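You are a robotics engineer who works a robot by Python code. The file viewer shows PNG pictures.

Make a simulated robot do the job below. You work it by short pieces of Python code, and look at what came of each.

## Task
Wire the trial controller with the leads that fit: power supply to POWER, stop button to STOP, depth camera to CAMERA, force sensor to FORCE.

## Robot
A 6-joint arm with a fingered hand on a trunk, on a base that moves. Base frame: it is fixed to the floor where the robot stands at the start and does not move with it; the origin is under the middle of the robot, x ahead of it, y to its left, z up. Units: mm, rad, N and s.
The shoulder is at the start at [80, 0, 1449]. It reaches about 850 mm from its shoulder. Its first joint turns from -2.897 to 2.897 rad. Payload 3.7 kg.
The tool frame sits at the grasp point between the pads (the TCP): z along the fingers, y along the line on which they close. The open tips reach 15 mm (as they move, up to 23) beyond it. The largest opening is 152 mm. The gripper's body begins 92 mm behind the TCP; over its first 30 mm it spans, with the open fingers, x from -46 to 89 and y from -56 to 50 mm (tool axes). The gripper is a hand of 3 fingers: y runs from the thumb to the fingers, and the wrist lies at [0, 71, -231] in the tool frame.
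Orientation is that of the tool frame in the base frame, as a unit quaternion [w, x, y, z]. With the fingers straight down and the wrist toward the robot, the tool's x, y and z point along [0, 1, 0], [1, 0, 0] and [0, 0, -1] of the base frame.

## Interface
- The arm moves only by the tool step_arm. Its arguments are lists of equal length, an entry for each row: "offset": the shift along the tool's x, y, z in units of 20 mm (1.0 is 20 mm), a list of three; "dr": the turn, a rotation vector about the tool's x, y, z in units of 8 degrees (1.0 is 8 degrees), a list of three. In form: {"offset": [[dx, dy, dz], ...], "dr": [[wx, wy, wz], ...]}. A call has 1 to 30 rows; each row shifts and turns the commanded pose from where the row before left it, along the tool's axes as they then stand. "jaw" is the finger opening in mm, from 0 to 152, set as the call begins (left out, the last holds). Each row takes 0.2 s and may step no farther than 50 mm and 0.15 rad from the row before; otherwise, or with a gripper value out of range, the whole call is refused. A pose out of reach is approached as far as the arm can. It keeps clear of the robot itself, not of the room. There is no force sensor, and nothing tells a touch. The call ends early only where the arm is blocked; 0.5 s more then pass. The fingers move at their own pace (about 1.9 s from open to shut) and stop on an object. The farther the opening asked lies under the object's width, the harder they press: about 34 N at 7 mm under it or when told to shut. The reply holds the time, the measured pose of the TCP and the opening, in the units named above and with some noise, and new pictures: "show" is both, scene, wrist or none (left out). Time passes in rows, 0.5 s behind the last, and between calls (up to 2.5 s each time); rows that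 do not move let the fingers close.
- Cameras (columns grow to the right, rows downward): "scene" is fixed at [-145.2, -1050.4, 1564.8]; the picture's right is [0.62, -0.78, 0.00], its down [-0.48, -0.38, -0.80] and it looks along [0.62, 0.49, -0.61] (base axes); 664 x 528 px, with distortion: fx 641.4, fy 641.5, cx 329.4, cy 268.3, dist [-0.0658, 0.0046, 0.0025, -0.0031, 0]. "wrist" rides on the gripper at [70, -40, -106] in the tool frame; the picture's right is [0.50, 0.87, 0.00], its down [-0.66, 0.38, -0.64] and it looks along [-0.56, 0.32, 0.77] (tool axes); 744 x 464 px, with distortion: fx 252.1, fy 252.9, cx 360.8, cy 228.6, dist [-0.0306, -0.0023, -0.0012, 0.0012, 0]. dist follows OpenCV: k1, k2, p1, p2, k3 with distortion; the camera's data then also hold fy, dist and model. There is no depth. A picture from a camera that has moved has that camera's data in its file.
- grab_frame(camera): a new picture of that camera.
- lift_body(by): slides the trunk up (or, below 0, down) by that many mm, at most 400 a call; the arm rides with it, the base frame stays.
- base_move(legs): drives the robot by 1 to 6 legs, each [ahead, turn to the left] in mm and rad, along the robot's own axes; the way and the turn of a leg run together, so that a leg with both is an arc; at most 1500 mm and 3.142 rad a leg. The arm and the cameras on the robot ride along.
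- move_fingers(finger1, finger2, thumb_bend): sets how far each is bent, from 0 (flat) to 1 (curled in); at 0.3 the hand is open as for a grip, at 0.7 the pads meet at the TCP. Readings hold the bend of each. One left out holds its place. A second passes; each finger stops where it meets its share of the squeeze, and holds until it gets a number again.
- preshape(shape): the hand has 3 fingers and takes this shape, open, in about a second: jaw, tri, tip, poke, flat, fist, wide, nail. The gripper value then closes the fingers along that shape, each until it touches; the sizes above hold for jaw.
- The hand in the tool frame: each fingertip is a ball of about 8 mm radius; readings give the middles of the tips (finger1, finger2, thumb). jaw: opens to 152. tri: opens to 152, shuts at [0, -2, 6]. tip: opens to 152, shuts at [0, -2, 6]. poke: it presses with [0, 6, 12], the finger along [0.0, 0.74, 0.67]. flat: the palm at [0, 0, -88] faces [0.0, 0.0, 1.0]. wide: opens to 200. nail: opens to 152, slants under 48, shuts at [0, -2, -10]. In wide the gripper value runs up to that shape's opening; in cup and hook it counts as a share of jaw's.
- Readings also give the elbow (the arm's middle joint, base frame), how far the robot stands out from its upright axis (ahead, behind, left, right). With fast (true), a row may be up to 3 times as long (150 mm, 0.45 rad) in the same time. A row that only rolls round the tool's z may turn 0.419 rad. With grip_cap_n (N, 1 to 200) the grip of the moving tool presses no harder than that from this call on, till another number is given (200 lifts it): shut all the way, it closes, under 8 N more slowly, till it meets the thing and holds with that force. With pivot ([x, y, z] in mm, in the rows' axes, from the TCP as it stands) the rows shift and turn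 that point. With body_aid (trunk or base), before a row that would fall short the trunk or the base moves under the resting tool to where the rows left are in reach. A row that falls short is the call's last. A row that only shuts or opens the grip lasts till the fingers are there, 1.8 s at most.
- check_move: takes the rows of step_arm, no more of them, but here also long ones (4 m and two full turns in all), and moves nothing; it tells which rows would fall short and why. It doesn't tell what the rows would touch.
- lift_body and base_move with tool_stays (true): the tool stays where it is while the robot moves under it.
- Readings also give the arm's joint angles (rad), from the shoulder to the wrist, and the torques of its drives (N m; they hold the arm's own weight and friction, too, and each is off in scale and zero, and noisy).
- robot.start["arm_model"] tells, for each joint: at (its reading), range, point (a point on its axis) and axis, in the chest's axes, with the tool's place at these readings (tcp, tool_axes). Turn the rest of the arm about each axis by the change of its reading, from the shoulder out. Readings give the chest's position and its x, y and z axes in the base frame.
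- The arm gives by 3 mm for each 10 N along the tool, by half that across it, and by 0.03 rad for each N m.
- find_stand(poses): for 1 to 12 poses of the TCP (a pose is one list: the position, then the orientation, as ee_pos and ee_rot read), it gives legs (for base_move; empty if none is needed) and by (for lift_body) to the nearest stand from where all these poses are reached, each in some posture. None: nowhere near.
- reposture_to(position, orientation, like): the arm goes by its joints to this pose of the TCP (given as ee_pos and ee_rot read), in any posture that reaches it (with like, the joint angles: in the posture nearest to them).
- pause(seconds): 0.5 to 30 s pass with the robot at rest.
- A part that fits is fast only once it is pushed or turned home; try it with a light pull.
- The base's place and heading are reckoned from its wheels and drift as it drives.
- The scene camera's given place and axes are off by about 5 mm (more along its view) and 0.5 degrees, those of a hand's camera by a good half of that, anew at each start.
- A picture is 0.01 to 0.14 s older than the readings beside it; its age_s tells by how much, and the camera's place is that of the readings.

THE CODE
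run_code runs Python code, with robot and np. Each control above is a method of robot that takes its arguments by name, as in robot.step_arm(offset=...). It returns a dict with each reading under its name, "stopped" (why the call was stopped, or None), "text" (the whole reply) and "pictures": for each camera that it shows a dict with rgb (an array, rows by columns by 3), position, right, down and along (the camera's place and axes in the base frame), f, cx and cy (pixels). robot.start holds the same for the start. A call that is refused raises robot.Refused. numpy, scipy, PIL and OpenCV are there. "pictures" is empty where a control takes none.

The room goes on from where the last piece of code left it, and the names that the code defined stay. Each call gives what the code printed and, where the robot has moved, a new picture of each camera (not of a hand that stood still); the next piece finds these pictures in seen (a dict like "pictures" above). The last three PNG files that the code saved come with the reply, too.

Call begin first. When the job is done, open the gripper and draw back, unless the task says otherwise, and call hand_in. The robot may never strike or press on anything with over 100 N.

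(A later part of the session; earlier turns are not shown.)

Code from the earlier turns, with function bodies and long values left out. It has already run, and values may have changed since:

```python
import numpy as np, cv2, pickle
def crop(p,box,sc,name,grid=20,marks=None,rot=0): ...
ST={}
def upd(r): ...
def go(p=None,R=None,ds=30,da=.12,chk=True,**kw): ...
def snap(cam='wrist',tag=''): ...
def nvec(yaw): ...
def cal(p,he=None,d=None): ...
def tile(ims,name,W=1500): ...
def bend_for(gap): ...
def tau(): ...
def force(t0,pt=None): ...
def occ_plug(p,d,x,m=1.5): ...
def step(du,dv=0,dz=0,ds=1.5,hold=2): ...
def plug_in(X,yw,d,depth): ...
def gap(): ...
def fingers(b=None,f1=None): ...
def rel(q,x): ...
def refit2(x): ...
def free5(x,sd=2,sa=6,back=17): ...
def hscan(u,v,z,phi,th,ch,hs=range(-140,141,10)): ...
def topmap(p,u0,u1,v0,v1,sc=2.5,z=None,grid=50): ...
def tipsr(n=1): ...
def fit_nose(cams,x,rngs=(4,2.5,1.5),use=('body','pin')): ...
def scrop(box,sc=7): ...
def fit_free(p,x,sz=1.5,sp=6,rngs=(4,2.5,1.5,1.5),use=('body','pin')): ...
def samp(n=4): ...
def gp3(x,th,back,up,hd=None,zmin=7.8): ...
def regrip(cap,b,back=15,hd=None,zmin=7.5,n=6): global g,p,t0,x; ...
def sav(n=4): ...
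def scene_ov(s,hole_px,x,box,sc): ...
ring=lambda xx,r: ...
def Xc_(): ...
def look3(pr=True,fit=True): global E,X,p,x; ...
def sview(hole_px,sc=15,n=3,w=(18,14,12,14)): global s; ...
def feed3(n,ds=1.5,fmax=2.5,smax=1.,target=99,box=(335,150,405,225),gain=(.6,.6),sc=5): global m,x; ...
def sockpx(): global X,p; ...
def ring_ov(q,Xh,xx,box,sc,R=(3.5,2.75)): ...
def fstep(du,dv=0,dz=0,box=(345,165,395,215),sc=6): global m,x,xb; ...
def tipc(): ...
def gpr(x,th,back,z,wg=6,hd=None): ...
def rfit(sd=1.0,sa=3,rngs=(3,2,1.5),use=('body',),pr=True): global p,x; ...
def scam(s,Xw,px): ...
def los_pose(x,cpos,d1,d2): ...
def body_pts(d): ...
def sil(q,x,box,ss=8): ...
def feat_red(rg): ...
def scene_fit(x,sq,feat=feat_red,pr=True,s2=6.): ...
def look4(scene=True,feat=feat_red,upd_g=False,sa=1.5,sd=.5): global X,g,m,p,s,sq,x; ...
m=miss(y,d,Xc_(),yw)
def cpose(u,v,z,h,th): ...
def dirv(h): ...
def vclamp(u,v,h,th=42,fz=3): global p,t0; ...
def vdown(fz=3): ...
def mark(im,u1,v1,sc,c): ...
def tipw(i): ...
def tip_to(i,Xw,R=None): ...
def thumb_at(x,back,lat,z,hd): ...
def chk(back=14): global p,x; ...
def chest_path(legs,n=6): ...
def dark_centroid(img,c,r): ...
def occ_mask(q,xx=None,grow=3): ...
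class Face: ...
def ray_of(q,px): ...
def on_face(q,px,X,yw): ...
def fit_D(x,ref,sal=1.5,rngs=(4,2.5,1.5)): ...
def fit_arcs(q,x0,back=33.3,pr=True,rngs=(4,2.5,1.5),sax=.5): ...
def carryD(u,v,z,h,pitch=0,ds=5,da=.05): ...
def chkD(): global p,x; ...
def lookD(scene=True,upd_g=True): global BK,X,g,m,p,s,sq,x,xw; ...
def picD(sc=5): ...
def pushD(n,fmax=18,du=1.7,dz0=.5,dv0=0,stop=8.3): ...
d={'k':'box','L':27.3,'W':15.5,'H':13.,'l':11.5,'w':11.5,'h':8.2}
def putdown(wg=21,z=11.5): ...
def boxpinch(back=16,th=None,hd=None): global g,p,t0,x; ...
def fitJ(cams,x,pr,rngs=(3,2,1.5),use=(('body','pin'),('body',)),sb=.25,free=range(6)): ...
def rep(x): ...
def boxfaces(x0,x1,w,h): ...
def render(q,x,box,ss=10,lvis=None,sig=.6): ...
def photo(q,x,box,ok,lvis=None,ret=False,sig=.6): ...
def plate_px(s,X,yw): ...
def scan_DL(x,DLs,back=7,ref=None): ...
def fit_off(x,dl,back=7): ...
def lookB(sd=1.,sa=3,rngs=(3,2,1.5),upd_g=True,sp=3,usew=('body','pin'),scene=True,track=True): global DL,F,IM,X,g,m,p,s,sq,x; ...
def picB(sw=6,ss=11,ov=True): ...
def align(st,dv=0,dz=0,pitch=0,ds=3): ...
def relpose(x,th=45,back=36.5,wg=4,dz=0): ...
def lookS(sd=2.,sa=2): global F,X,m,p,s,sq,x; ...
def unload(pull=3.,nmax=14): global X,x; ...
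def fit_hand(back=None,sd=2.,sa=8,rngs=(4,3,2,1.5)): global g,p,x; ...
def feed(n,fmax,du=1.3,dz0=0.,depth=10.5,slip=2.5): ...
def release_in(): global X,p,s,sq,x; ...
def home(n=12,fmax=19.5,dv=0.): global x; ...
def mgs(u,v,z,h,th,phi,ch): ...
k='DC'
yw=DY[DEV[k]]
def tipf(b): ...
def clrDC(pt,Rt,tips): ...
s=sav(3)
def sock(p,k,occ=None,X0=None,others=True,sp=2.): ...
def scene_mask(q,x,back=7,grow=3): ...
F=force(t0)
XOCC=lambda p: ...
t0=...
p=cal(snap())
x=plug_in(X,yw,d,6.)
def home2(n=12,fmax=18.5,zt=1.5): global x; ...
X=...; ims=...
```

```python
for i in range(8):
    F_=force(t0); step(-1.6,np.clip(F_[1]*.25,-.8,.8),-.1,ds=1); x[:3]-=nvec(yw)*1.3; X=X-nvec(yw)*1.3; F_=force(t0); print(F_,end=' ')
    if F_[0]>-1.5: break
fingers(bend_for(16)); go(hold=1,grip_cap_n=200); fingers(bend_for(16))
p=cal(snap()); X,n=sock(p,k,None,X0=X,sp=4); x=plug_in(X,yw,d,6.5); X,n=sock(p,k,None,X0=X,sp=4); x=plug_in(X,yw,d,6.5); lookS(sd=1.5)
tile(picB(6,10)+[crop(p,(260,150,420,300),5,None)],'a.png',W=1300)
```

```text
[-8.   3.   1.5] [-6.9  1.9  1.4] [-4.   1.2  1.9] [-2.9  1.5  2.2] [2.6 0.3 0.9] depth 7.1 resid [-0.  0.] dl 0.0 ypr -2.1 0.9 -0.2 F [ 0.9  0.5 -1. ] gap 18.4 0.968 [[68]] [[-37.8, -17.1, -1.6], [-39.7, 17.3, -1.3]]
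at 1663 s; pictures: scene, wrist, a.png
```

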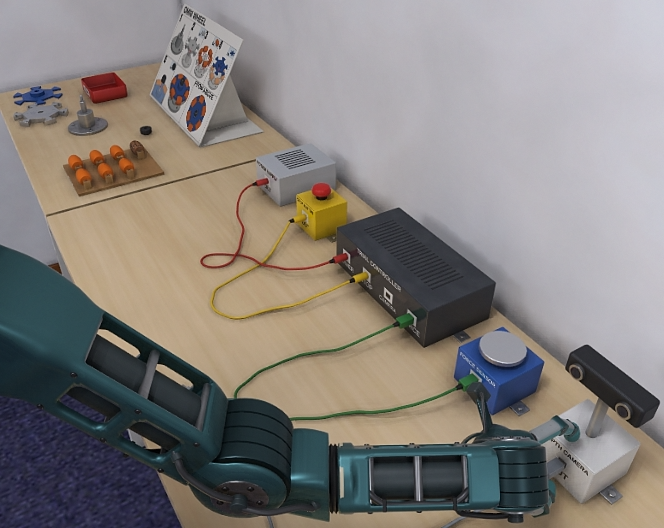

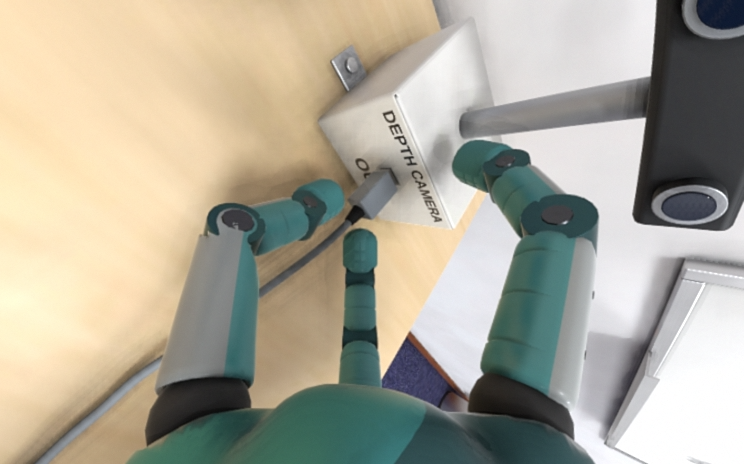

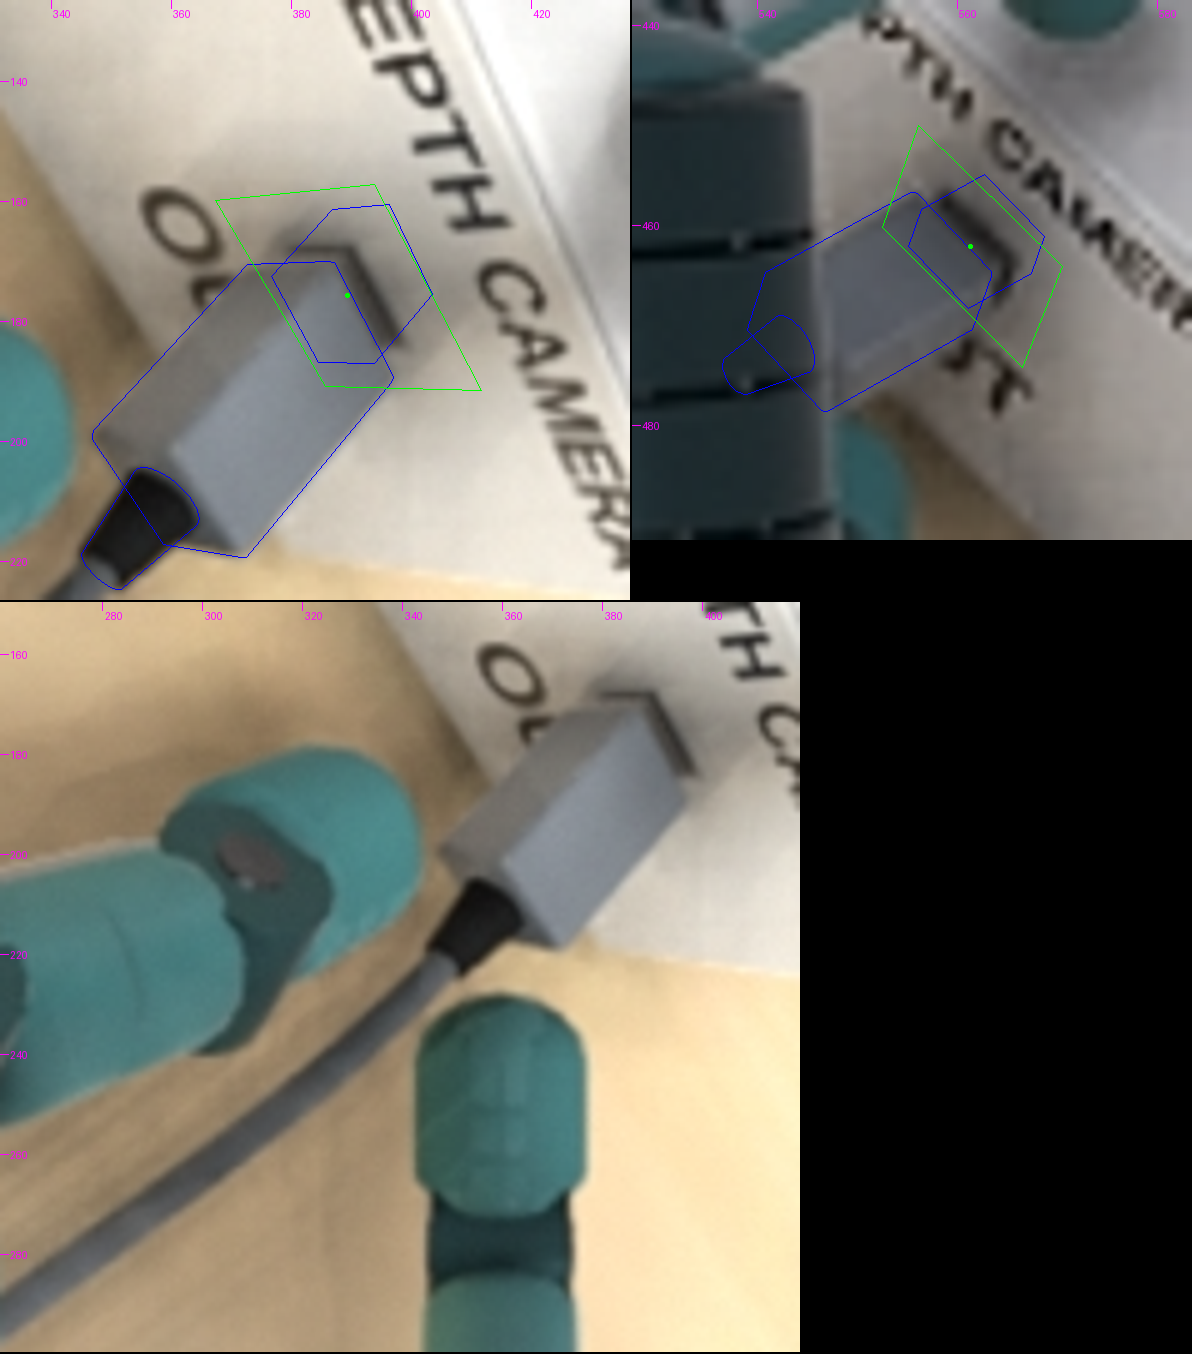

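```python
step(-.8,-.6,-3.3,ds=1); fingers(bend_for(9)); lookS(); fingers(bend_for(5)); samp(2); lookS(); print(tipsr()); t0=tau()
tile(picB(6,10,False)+[crop(p,(260,150,420,300),4,None)],'a.png',W=1900)
```

```text
depth 7.1 resid [-0.1  0.1] dl -0.1 ypr -2.1 1.0 -0.2 F [ 0.9  0.5 -0.9] gap 12.5 0.97 [[68]] [[-38.5, -14.0, -4.0], [-38.3, 14.5, -4.6]]
1666.7 [(11.0, -0.3, 6.1), (11.2, 0.3, 5.4)] 3.6
1667.2 [(12.2, 0.3, 6.0), (11.2, 0.3, 5.4)] 4.3
depth 7.0 resid [-0.1  0.1] dl -0.2 ypr -3.6 0.3 0.0 F [-0.2 -0.2 -0.1] gap 4.3 0.973 [[61]] [[-36.9, -11.4, -3.4], [-38.0, 8.8, -2.2]]
([(61.8, -0.1, 6.5), (12.2, 0.3, 6.0), (11.2, 0.3, 5.4)], [0.42, 0.68, 0.68])
at 1667 s; pictures: scene, wrist, a.png
```

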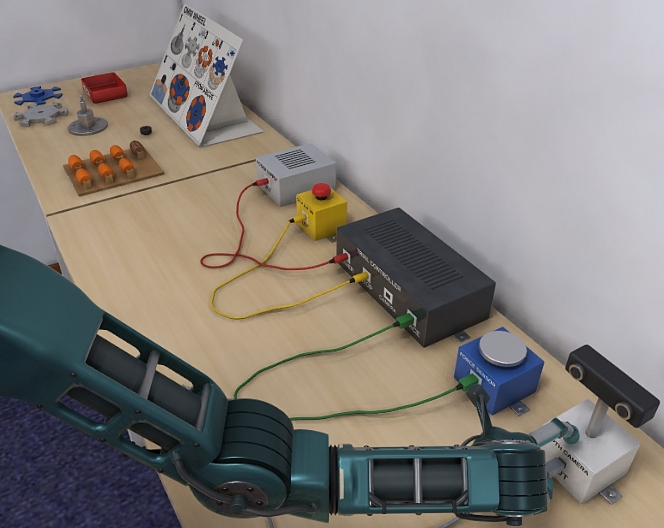

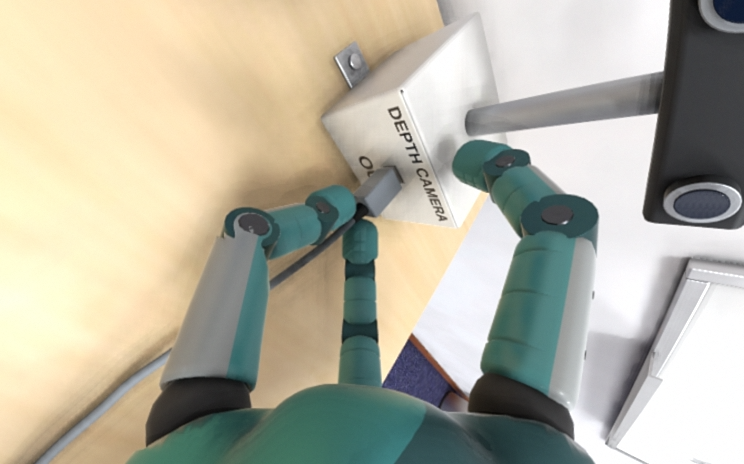

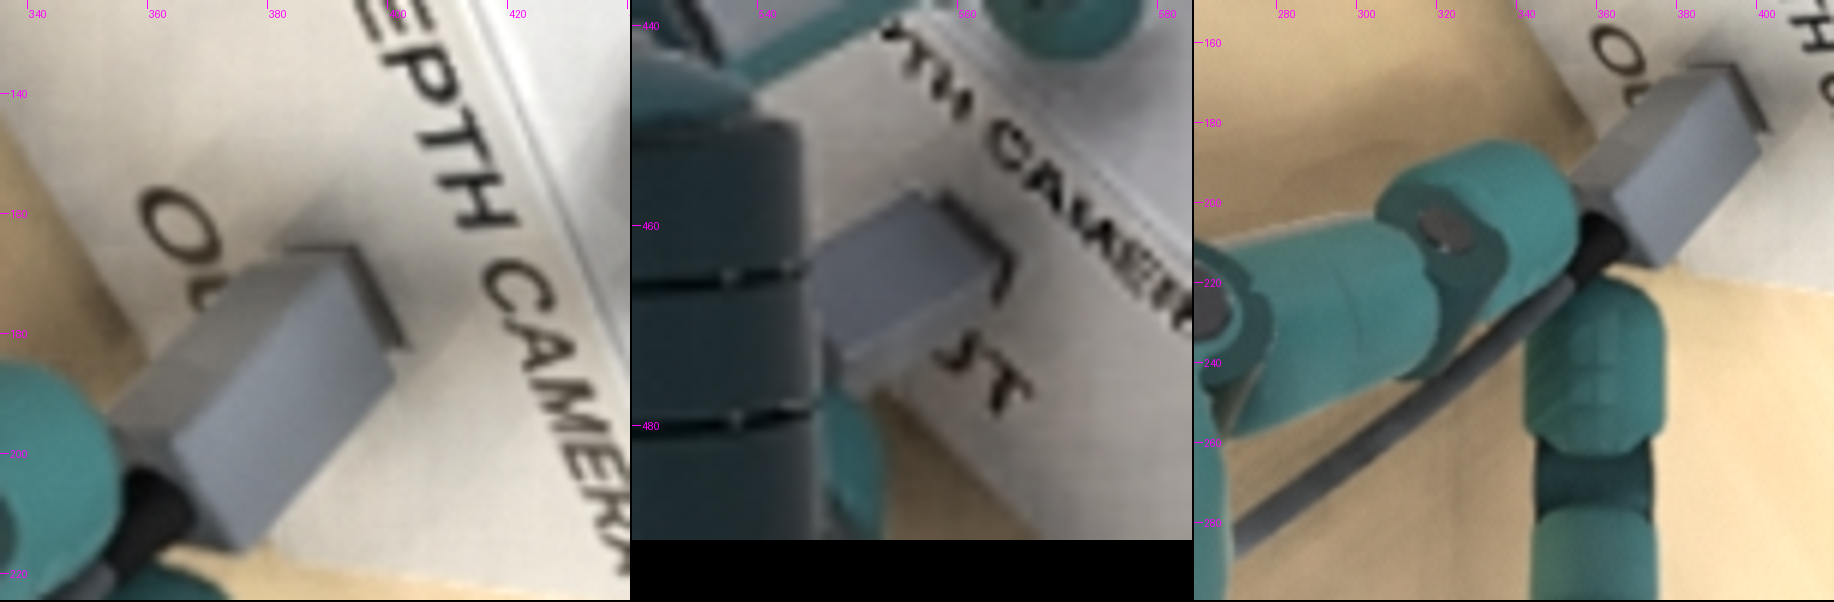

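```python
step(1.,-1.,.8,ds=1); lookS(); step(1.,-.8,.5,ds=1); lookS()
def home3(n=12,fmax=18.5,zt=-.8,y0=0.):
    global x
    ims=[]
    for i in range(n):
        r_=np.array(rel(p,x)).mean(0)
        step(1.5,np.clip((np.degrees(x[3]-yw)-y0)*.2+F[1]*.1,-.5,.5),np.clip(.3+(zt-r_[2])*.15+np.clip(F[2],-3,3)*.1,-.3,.6),ds=1); x[:3]+=nvec(yw)*(1.1 if F[0]<-2 else .4); lookS(); ims+=picB(3.5,6,False)
        r_=np.array(rel(p,x))
        if F[0]<-fmax or gap()>8 or np.abs(r_[:,2]).max()>5.5 or abs(m[1])>1.5: break
    return ims
ims=home3(7,15.); tile(ims[-12:],'a.png')
```

```text
depth 6.9 resid [-0.2  0.1] dl -0.5 ypr -1.2 0.2 -0.0 F [ 1.9  0.7 -1.9] gap 5.5 0.971 [[60]] [[-35.9, -11.2, -2.6], [-35.8, 10.2, -2.8]]
depth 7.0 resid [-0.3  0.2] dl -0.5 ypr -0.3 -0.0 -0.1 F [ 0.2  0.5 -0.5] gap 4.9 0.972 [[59]] [[-35.0, -10.8, -3.4], [-35.4, 10.1, -2.7]]
depth 6.9 resid [-0.2  0.2] dl 0.1 ypr -0.6 -0.4 0.1 F [-0.5  0.3 -0.7] gap 5.3 0.971 [[57]] [[-36.4, -12.4, -3.2], [-33.8, 8.8, -3.8]]
depth 6.8 resid [-0.2  0.1] dl 1.9 ypr 0.1 -0.1 -0.2 F [-4.   0.4  0.2] gap 4.3 0.973 [[49]] [[-31.9, -11.6, -3.5], [-33.6, 8.5, -1.1]]
depth 7.0 resid [-0.1  0.1] dl 1.2 ypr -1.2 0.9 -0.4 F [-3.8  0.9 -0.2] gap 6.1 0.967 [[47]] [[-31.3, -13.1, -0.7], [-31.6, 9.0, -1.4]]
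depth 7.1 resid [-0.2  0.1] dl 1.1 ypr 0.1 0.1 -0.3 F [-3.6  2.1 -2.8] gap 3.7 0.966 [[47]] [[-31.3, -11.9, -3.7], [-31.6, 7.5, -0.0]]
depth 6.9 resid [-0.2  0.1] dl 1.1 ypr 0.1 0.1 -0.2 F [-8.5  1.6 -0.4] gap 3.7 0.963 [[46]] [[-31.0, -11.6, -3.5], [-31.3, 7.8, 0.1]]
depth 8.2 resid [ 3.1 -2. ] dl -1.3 ypr 8.9 -12.1 2.1 F [-8.4  0.5 -0.3] gap 6.5 0.965 [[29]] [[-34.1, -6.3, -5.4], [-29.9, 15.5, -8.8]]
at 1677 s; pictures: scene, wrist, a.png
```

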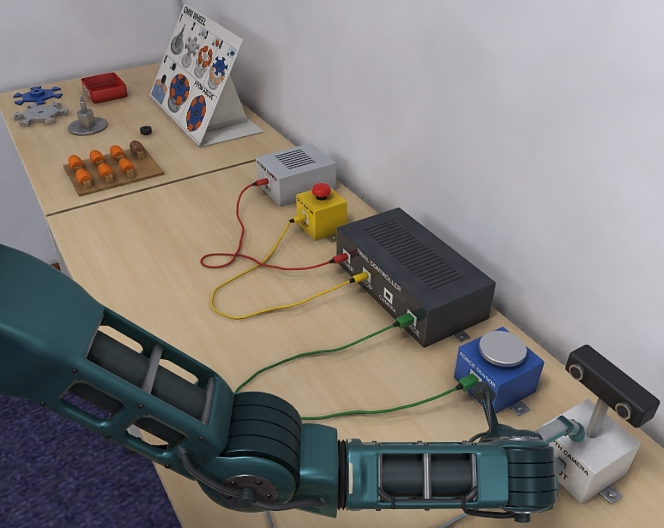

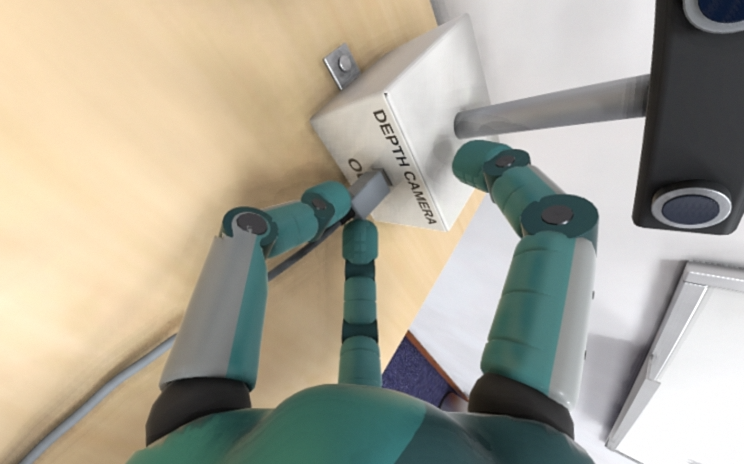

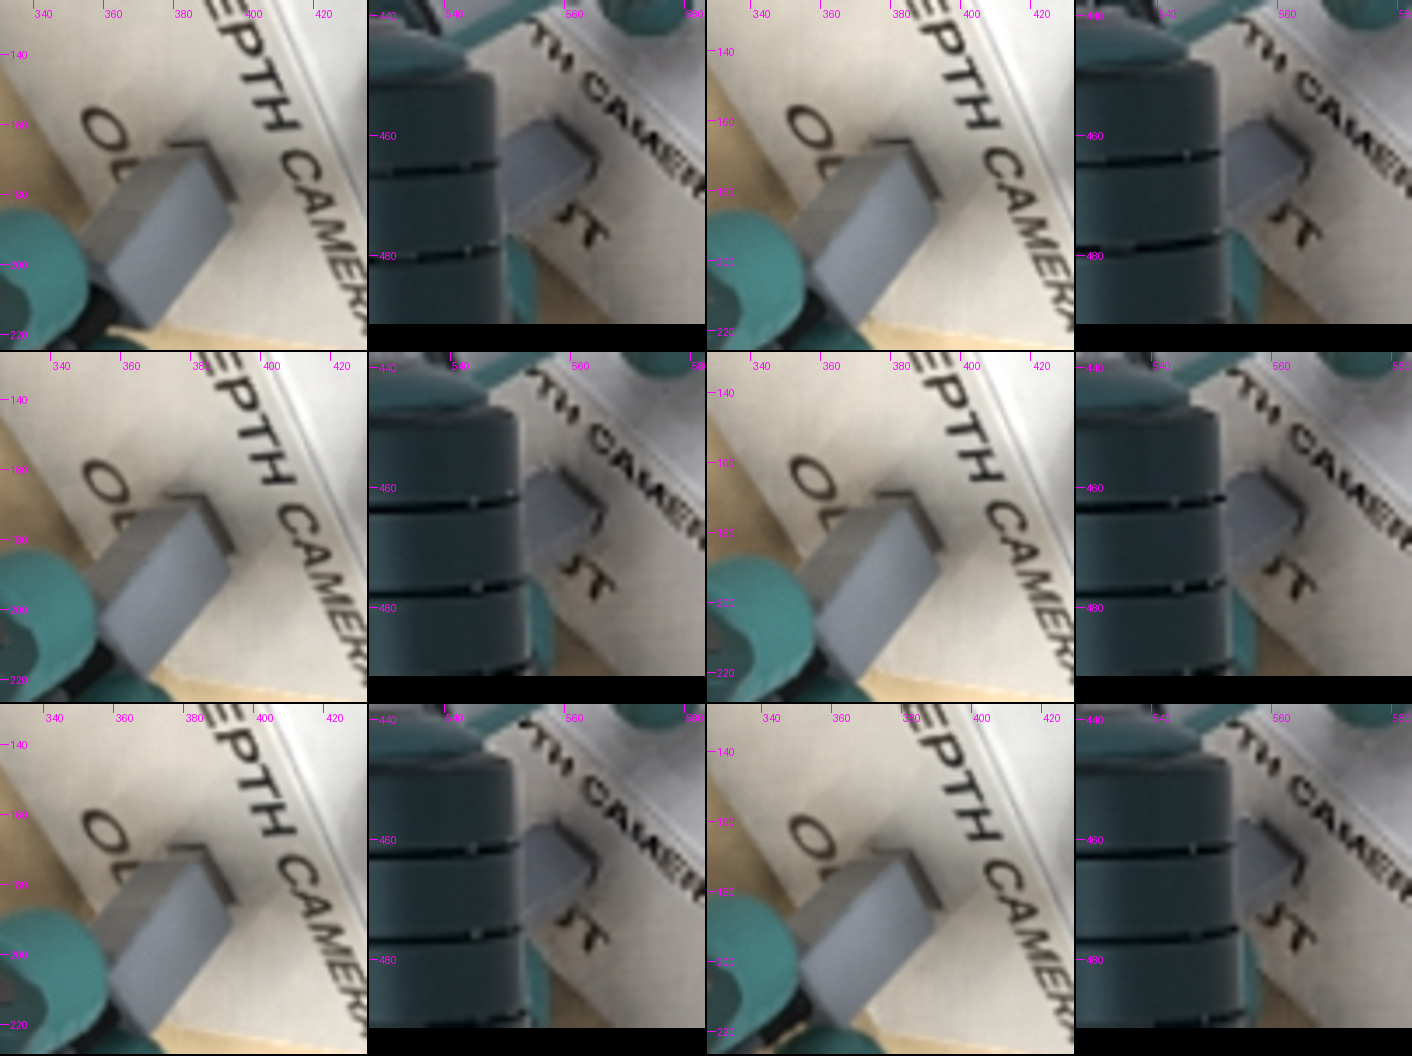

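```python
def reacq(dep=7.):
    global p,X,x
    p=cal(snap())
    for i in range(2): x=plug_in(X,yw,d,dep); X,n=sock(p,k,occ_plug(p,d,x,3),X0=X,sp=4)
    x=plug_in(Xc_(),yw,d,dep); lookS(sd=1.5)
reacq(); samp(3)
tile(picB(6,10)+[crop(p,(260,150,420,300),4,None)],'a.png',W=1900)
```

```text
depth 6.9 resid [-0.3  0.2] dl -0.3 ypr -4.8 0.5 -0.3 F [-8.4  0.5 -0.3] gap 6.5 0.965 [[47]] [[-29.8, -13.7, 1.5], [-31.6, 8.4, -1.8]]
1677.6 [(11.7, 0.4, 7.7), (14.6, -0.2, 8.2)] 6.5
1678.1 [(11.7, 0.4, 7.7), (14.6, -0.2, 8.2)] 6.5
1678.6 [(11.7, 0.4, 7.7), (14.6, -0.2, 8.2)] 6.5
at 1679 s; pictures: scene, wrist, a.png
```

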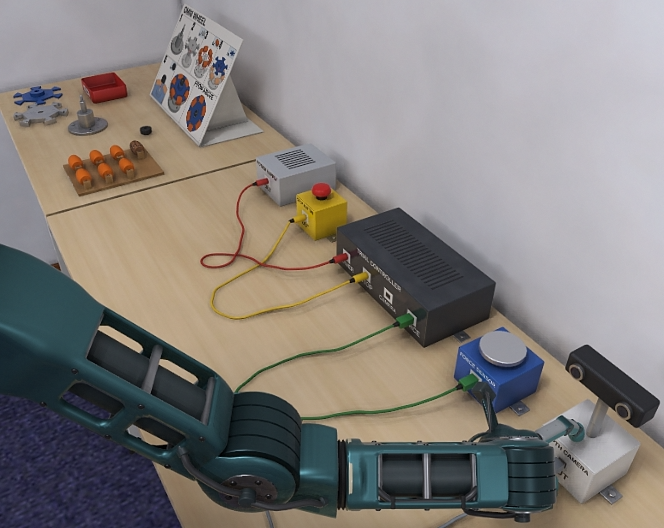

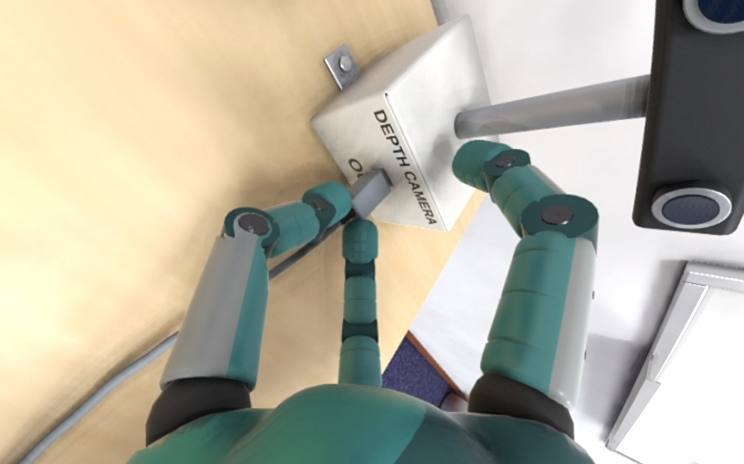

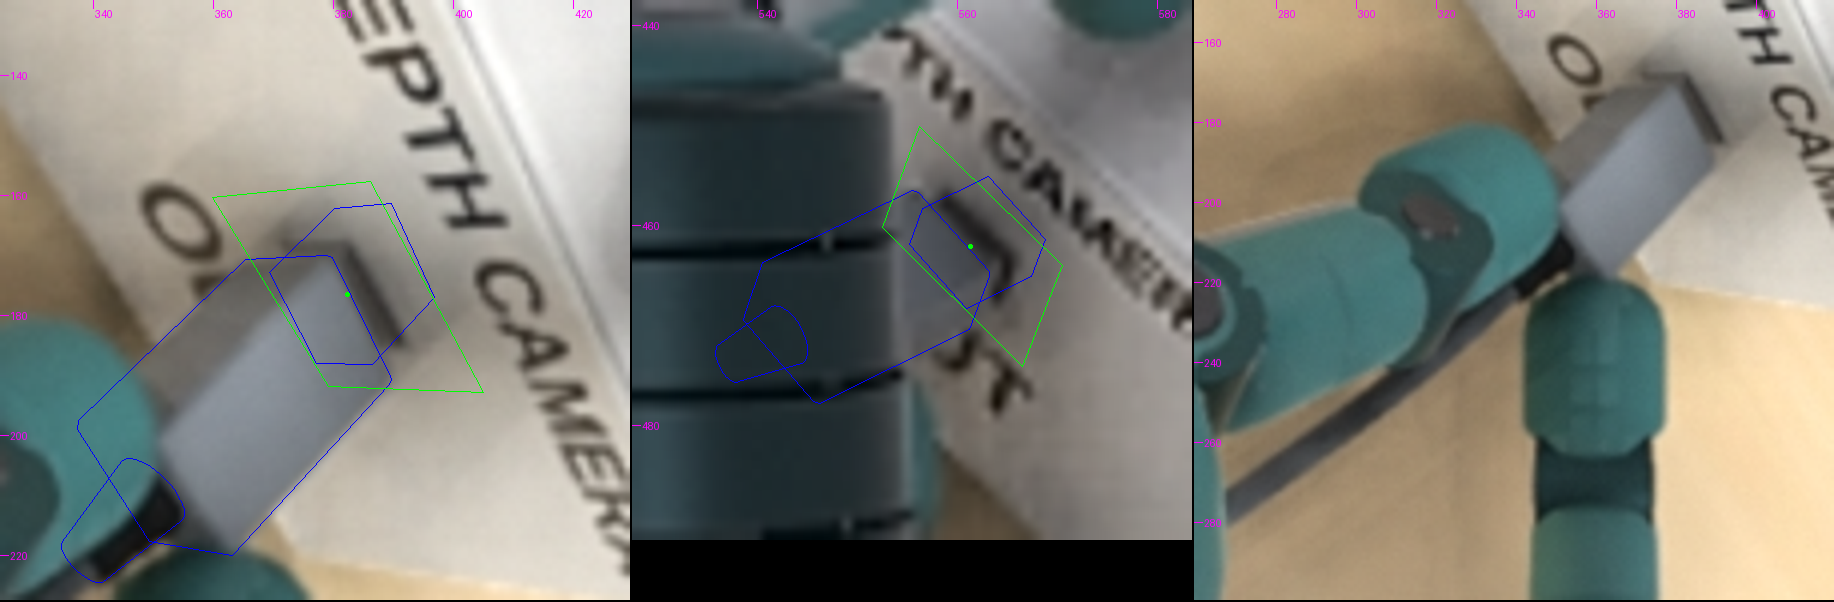

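```python
for i in range(8):
    step(-1.6,0,-.1,ds=1); X=X-nvec(yw)*1.3; F_=force(t0); print(F_,end=' ')
    if F_[0]>-1.5: break
step(-2,0,0); fingers(bend_for(15)); reacq()
r_=np.array(rel(p,x)).mean(0); ya=np.degrees(x[3]-yw)
step(np.clip(-37.3-r_[0],-3,4),np.clip(.3-r_[1]+ya*.55,-3,3),np.clip(-6.2-r_[2],-5,2),ds=1); fingers(bend_for(14)); lookS(); t0=tau()
go(hold=1,grip_cap_n=12); fingers(.73); upd(robot.pause(seconds=1)); print(tipsr()); lookS()
tile(picB(6,10)+[crop(p,(260,150,420,300),4,None)],'a.png',W=1900)
```

```text
[-6.9  0.7 -0.6] [-4.3  0.8  0.3] [-2.5  0.7 -0.5] [ 0.   1.8 -0.9] depth 7.1 resid [ 0. -0.] dl 0.1 ypr 0.4 -0.0 -0.3 F [ 1.4  0.7 -1.1] gap 15.8 0.971 [[64]] [[-37.3, -16.1, -2.1], [-36.9, 15.7, -1.9]]
depth 7.1 resid [-0.1  0.1] dl -0.0 ypr 0.2 0.1 -0.2 F [ 1.   0.8 -0.7] gap 15.8 0.968 [[71]] [[-36.8, -15.2, -6.0], [-36.4, 16.6, -5.8]]
([(61.8, -0.1, 6.5), (13.9, -0.4, 7.3), (1.9, -0.6, 1.9)], [0.42, 0.67, 0.73])
depth 4.0 resid [ 3.5 -2.5] dl -1.2 ypr 4.4 -0.6 -0.0 F [-0.8  3.2 -3.9] gap -0.5 0.941 [[18]] [[-32.8, -8.8, -4.6], [-32.6, 4.8, 2.8]]
at 1691 s; pictures: scene, wrist, a.png
```

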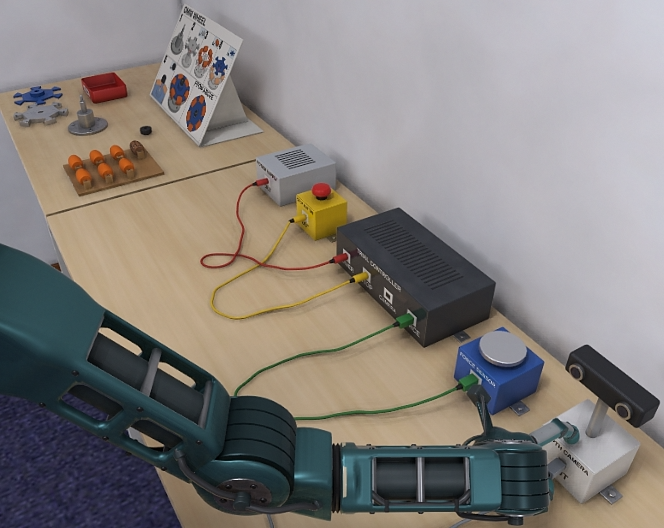

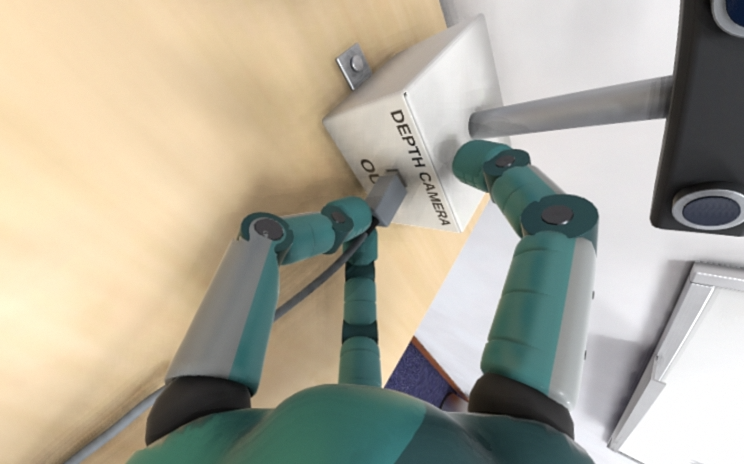

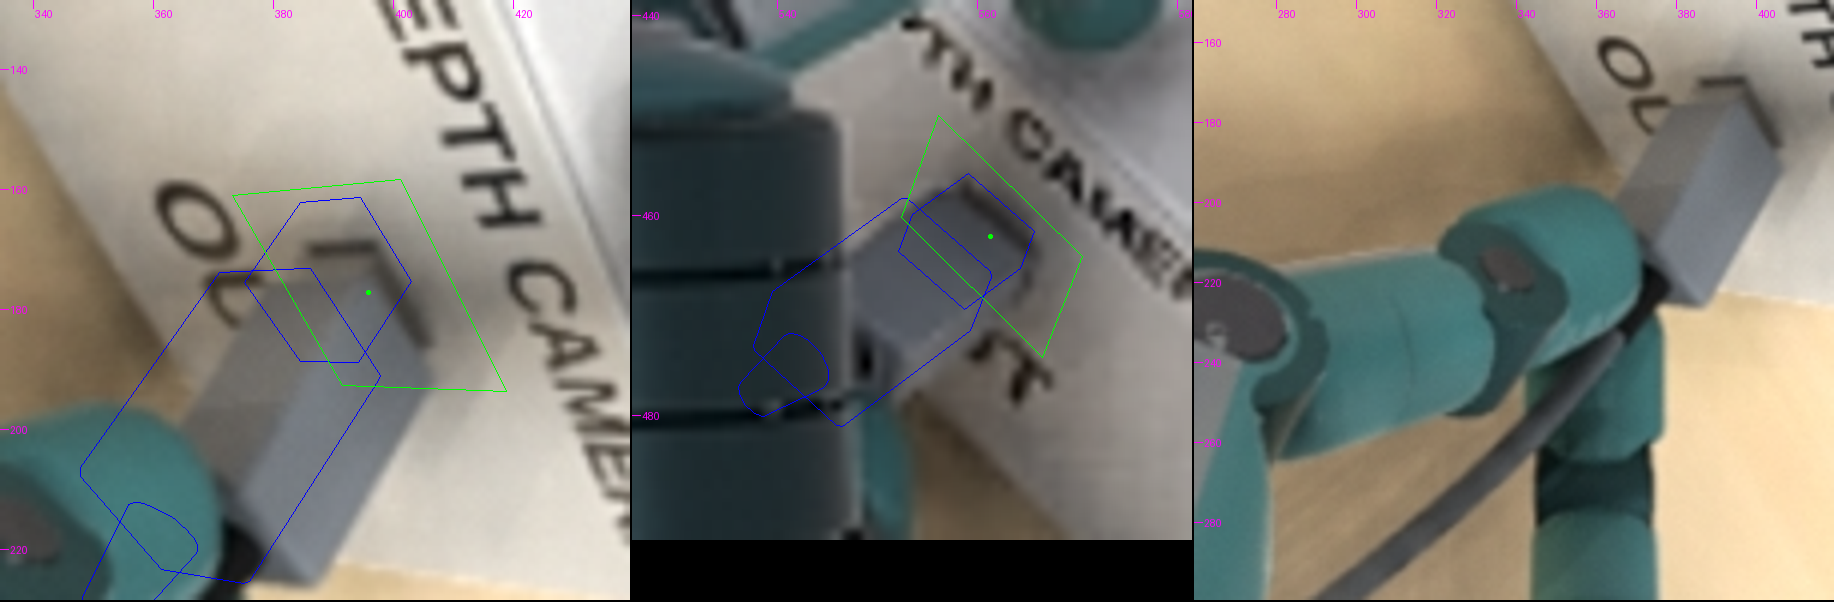

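```python
fingers(bend_for(17)); go(hold=1,grip_cap_n=200); fingers(bend_for(17)); reacq(); ims=picB(5,9)
r_=np.array(rel(p,x)).mean(0); ya=np.degrees(x[3]-yw)
step(np.clip(-41-r_[0],-5,4),np.clip(-r_[1]+ya*.6,-3,3),np.clip(6-r_[2],-5,14),ds=2); fingers(.66); fingers(.688); samp(2); lookS(); ims+=picB(5,9)+[crop(p,(260,150,420,300),4,None)]
print(clrDC(ST['cp'],ST['cR'],None)); tile(ims,'a.png',W=1100)
```

```text
depth 7.5 resid [ 0.1 -0.1] dl 0.6 ypr 5.4 -0.8 -0.2 F [ 0.1 -0.1 -0.2] gap 19.1 0.968 [[69]] [[-38.6, -12.9, -8.9], [-35.8, 22.0, -8.1]]
1697.8 [(13.1, 0.2, 6.6), (12.6, 0.2, 6.4)] 6.3
1698.3 [(13.1, 0.2, 6.6), (12.6, 0.2, 6.4)] 6.3
depth 6.7 resid [-0.1  0.1] dl 0.1 ypr 2.9 -2.8 -0.1 F [-0.2 -0.2  0. ] gap 6.3 0.968 [[52]] [[-39.5, -8.9, 5.9], [-38.2, 13.3, 6.6]]
[21, 30, 41]
at 1698 s; pictures: scene, wrist, a.png
```

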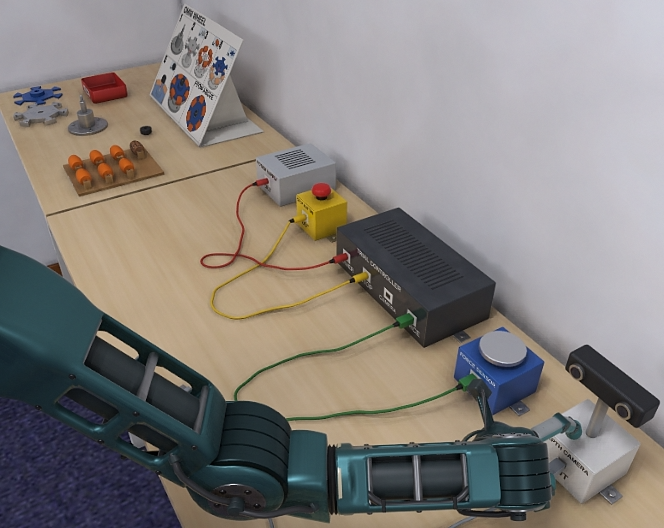

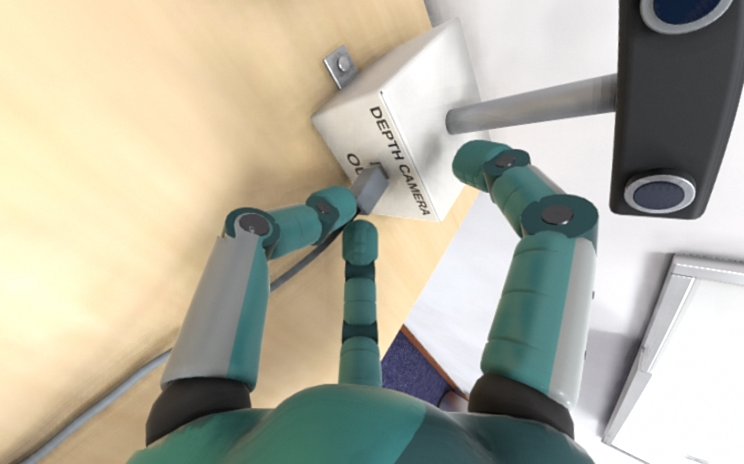

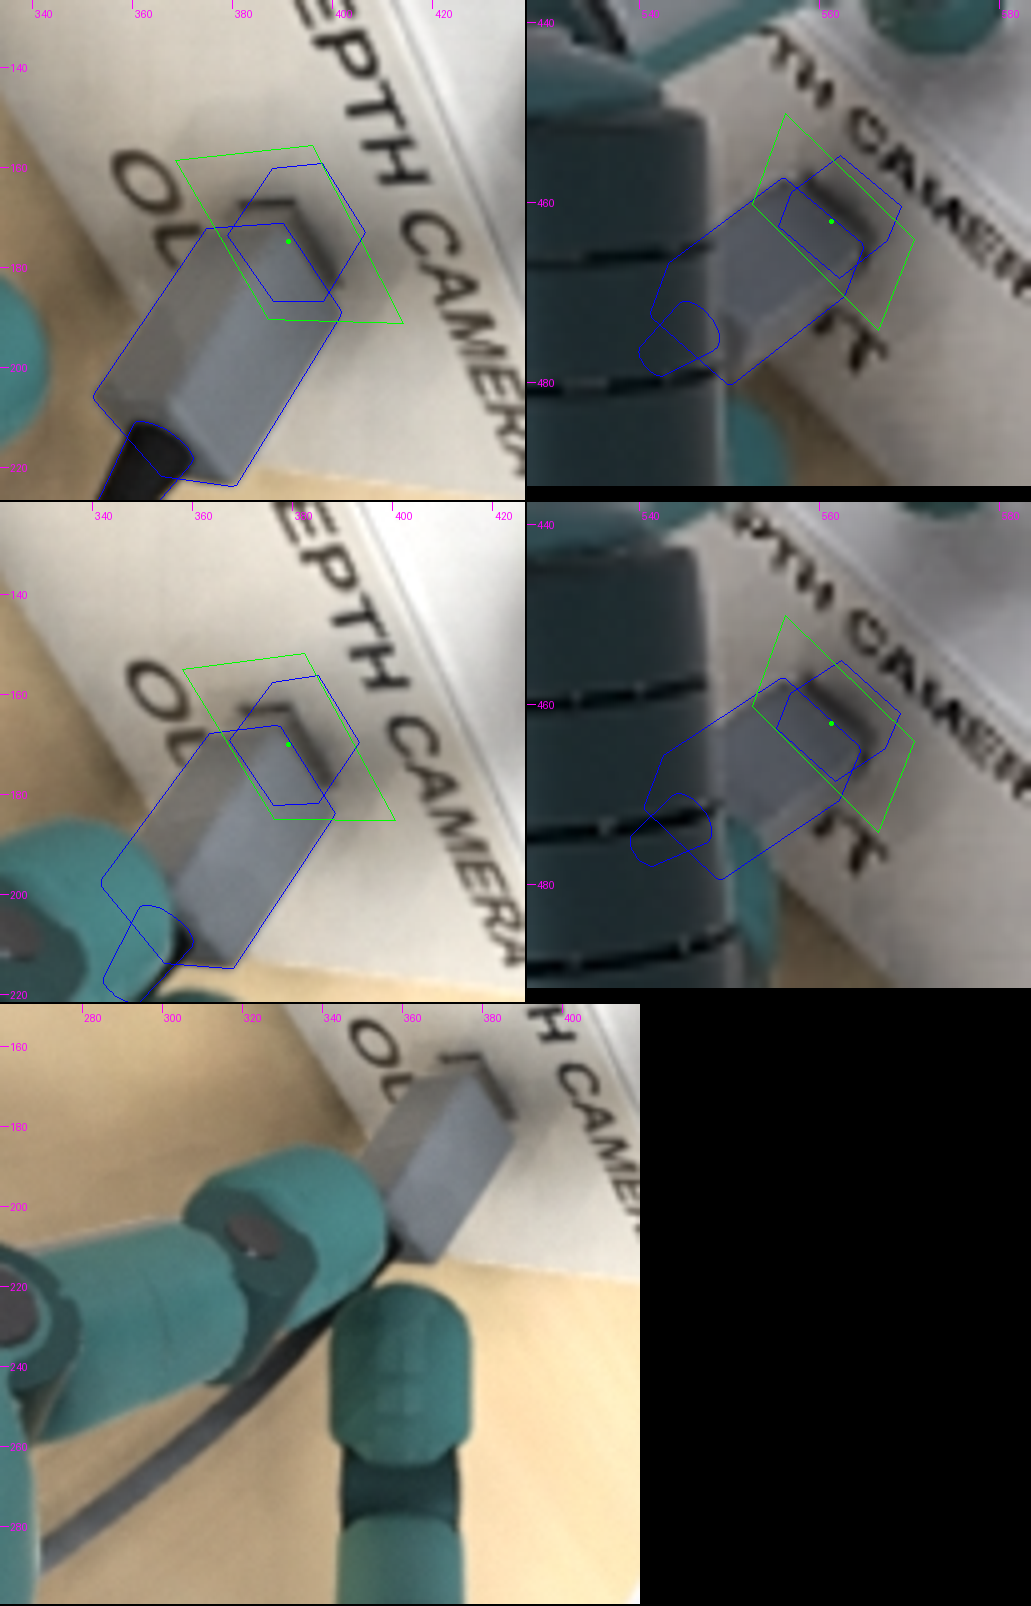

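```python
print(ST['r']['bend']); fingers(.703); samp(2); print(ST['r']['bend']); t0=tau(); lookS()
r_=np.array(rel(p,x)).mean(0)
step(1.5,0,np.clip(4.3-r_[2],-3.5,0),ds=1); lookS()
tile(picB(5,9)+[crop(p,(260,150,420,300),4,None)],'a.png',W=1800)
```

```text
[0.42, 0.68, 0.68]
1699.7 [(9.7, -1.1, 6.2), (10.0, -0.3, 5.8)] 1.5
1700.2 [(9.7, -1.1, 6.2), (10.0, -0.3, 5.8)] 1.5
[0.42, 0.69, 0.7]
depth 6.6 resid [-0.1  0. ] dl 0.8 ypr 1.2 -0.8 -0.1 F [0. 0. 0.] gap 1.5 0.968 [[45]] [[-37.1, -8.5, 9.6], [-37.9, 9.0, 8.9]]
depth 6.4 resid [ 0. -0.] dl 1.3 ypr -1.3 0.5 -0.3 F [ 1.   0.1 -1. ] gap -0.1 0.97 [[46]] [[-35.5, -9.1, 7.2], [-36.7, 6.7, 6.4]]
at 1702 s; pictures: scene, wrist, a.png
```

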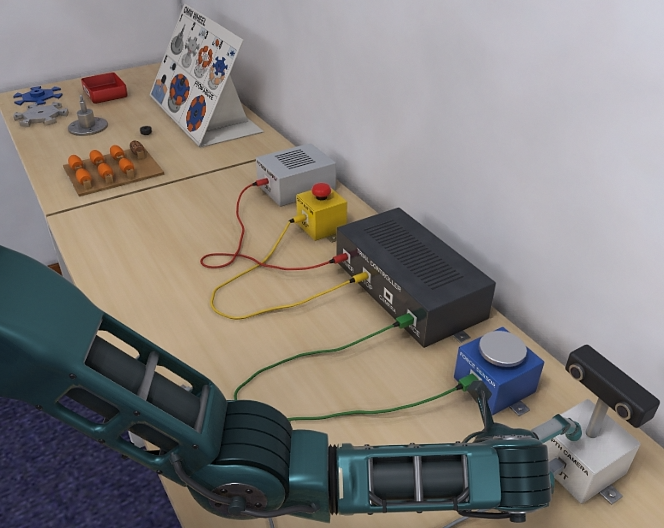

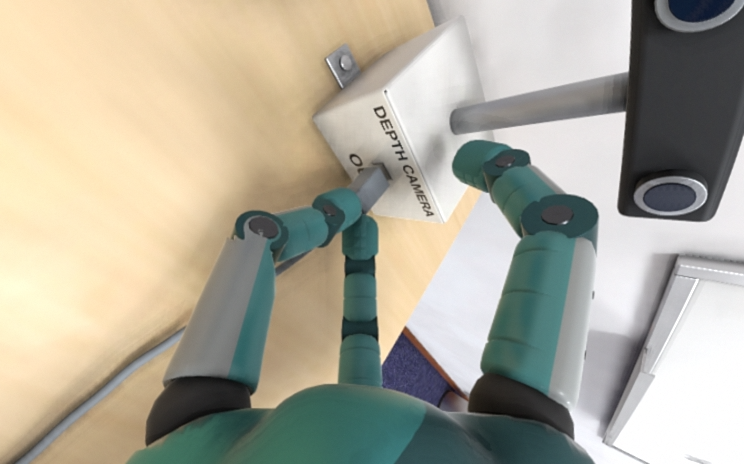

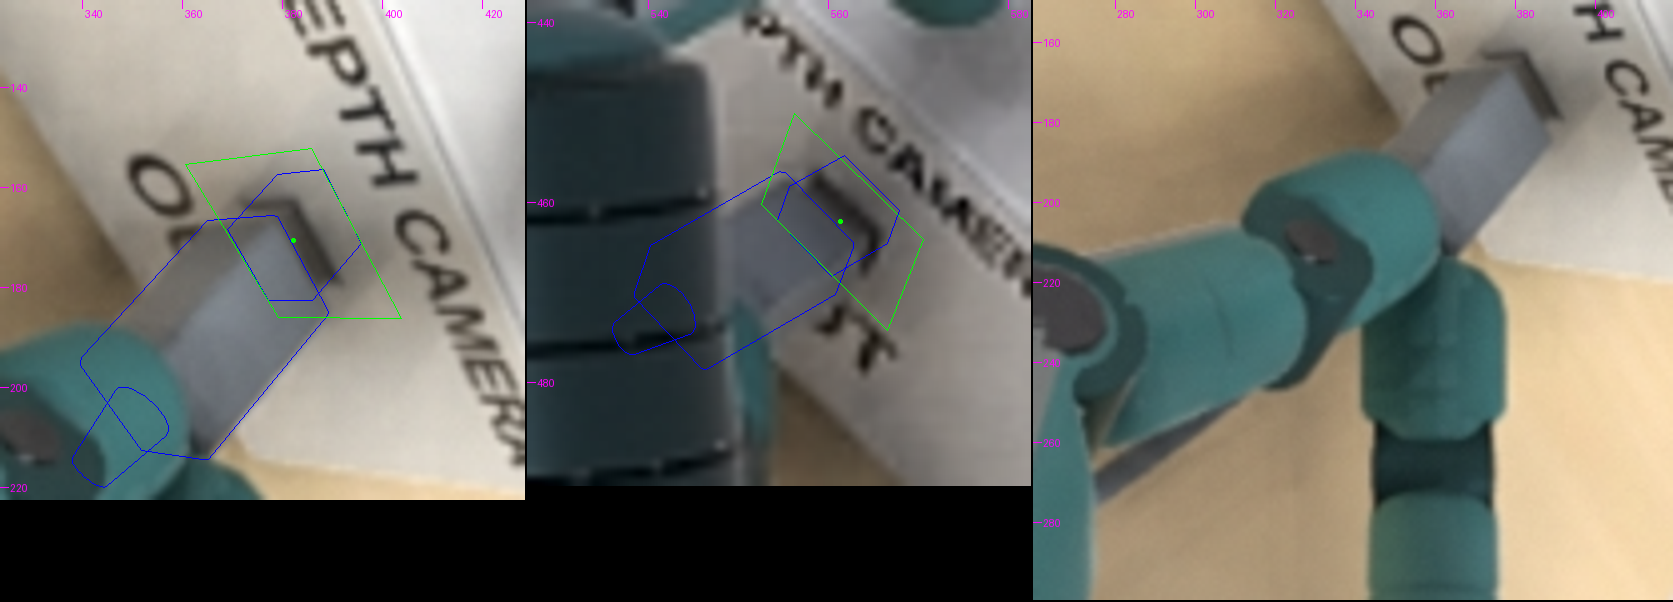

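```python
step(0,-.3,-2.,ds=1); lookS(); step(.5,0,-1.3,ds=1); lookS()
def home4(n=12,fmax=18.5,zt=3.,y0=-.5):
    global x
    ims=[]
    for i in range(n):
        r_=np.array(rel(p,x)).mean(0)
        step(1.5,np.clip((np.degrees(x[3]-yw)-y0)*.2+F[1]*.1,-.6,.6),np.clip(.2+(zt-r_[2])*.15+np.clip(F[2]-1.5,-3,3)*.15,-.4,.5),ds=1); x[:3]+=nvec(yw)*(1.1 if F[0]<-2 else .4); lookS(); ims+=picB(3.5,6,False)
        r_=np.array(rel(p,x))
        if F[0]<-fmax or gap()>8 or r_[:,2].mean()>6.2 or abs(m[1])>1.5 or abs(np.degrees(x[3]-yw))>4: break
    return ims
ims=home4(9,17.); tile(ims[-12:],'a.png')
```

```text
depth 6.2 resid [ 0. -0.] dl 1.3 ypr -1.8 0.8 -0.3 F [-0.4 -0.3  0.1] gap 0.0 0.971 [[46]] [[-35.6, -9.5, 6.5], [-35.9, 6.5, 5.7]]
depth 6.1 resid [ 0.1 -0.1] dl 0.1 ypr -1.6 0.4 -0.1 F [ 1.9  1.1 -2.1] gap 2.1 0.973 [[53]] [[-34.9, -12.9, 2.6], [-34.0, 5.1, 3.7]]
depth 5.9 resid [ 0.1 -0. ] dl 0.3 ypr -1.9 0.4 -0.2 F [-2.5 -0.9 -1.1] gap -1.7 0.973 [[49]] [[-34.2, -10.1, 3.4], [-35.2, 4.1, 3.9]]
depth 6.0 resid [ 0.1 -0. ] dl 1.2 ypr -1.7 0.3 -0.2 F [-3.4 -1.3 -1.1] gap -1.7 0.976 [[50]] [[-33.8, -10.7, 2.7], [-34.7, 3.5, 3.3]]
depth 6.1 resid [ 0. -0.] dl 1.3 ypr -1.1 0.4 -0.1 F [-5.7 -0.8 -0.8] gap -1.7 0.97 [[47]] [[-33.4, -11.1, 2.5], [-34.2, 3.1, 3.1]]
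depth 6.2 resid [ 0. -0.] dl 2.8 ypr -1.1 1.3 -0.3 F [-9.3  0.9  1.8] gap -2.2 0.972 [[48]] [[-32.2, -11.2, 1.6], [-31.2, 2.6, 2.2]]
depth 6.3 resid [ 0. -0.] dl 3.1 ypr -1.5 1.2 -0.5 F [-13.    2.9   0.7] gap -3.5 0.956 [[45]] [[-32.9, -10.5, 1.5], [-31.4, 1.9, 2.1]]
depth 7.0 resid [-0.  0.] dl 0.9 ypr -1.0 0.5 -0.3 F [-10.   -0.2   0.1] gap 0.1 0.968 [[45]] [[-33.0, -11.0, 3.5], [-32.6, 5.1, 4.1]]
depth 7.9 resid [-0.  0.] dl 0.3 ypr -1.1 0.3 -0.2 F [-10.9   0.8  -0. ] gap 0.1 0.966 [[46]] [[-32.0, -10.9, 3.3], [-32.3, 5.1, 3.9]]
depth 11.3 resid [-0.2  0.1] dl -0.3 ypr -1.1 0.5 -0.3 F [-7.5 -1.3 -0.4] gap 2.4 0.963 [[47]] [[-32.9, -12.4, 4.3], [-34.5, 5.9, 5.2]]
depth 11.4 resid [-0.3  0.2] dl 1.3 ypr -2.0 1.0 -0.7 F [-11.4   1.1   2. ] gap 1.3 0.963 [[45]] [[-32.1, -12.4, 2.6], [-32.9, 4.9, 3.4]]
at 1716 s; pictures: scene, wrist, a.png
```

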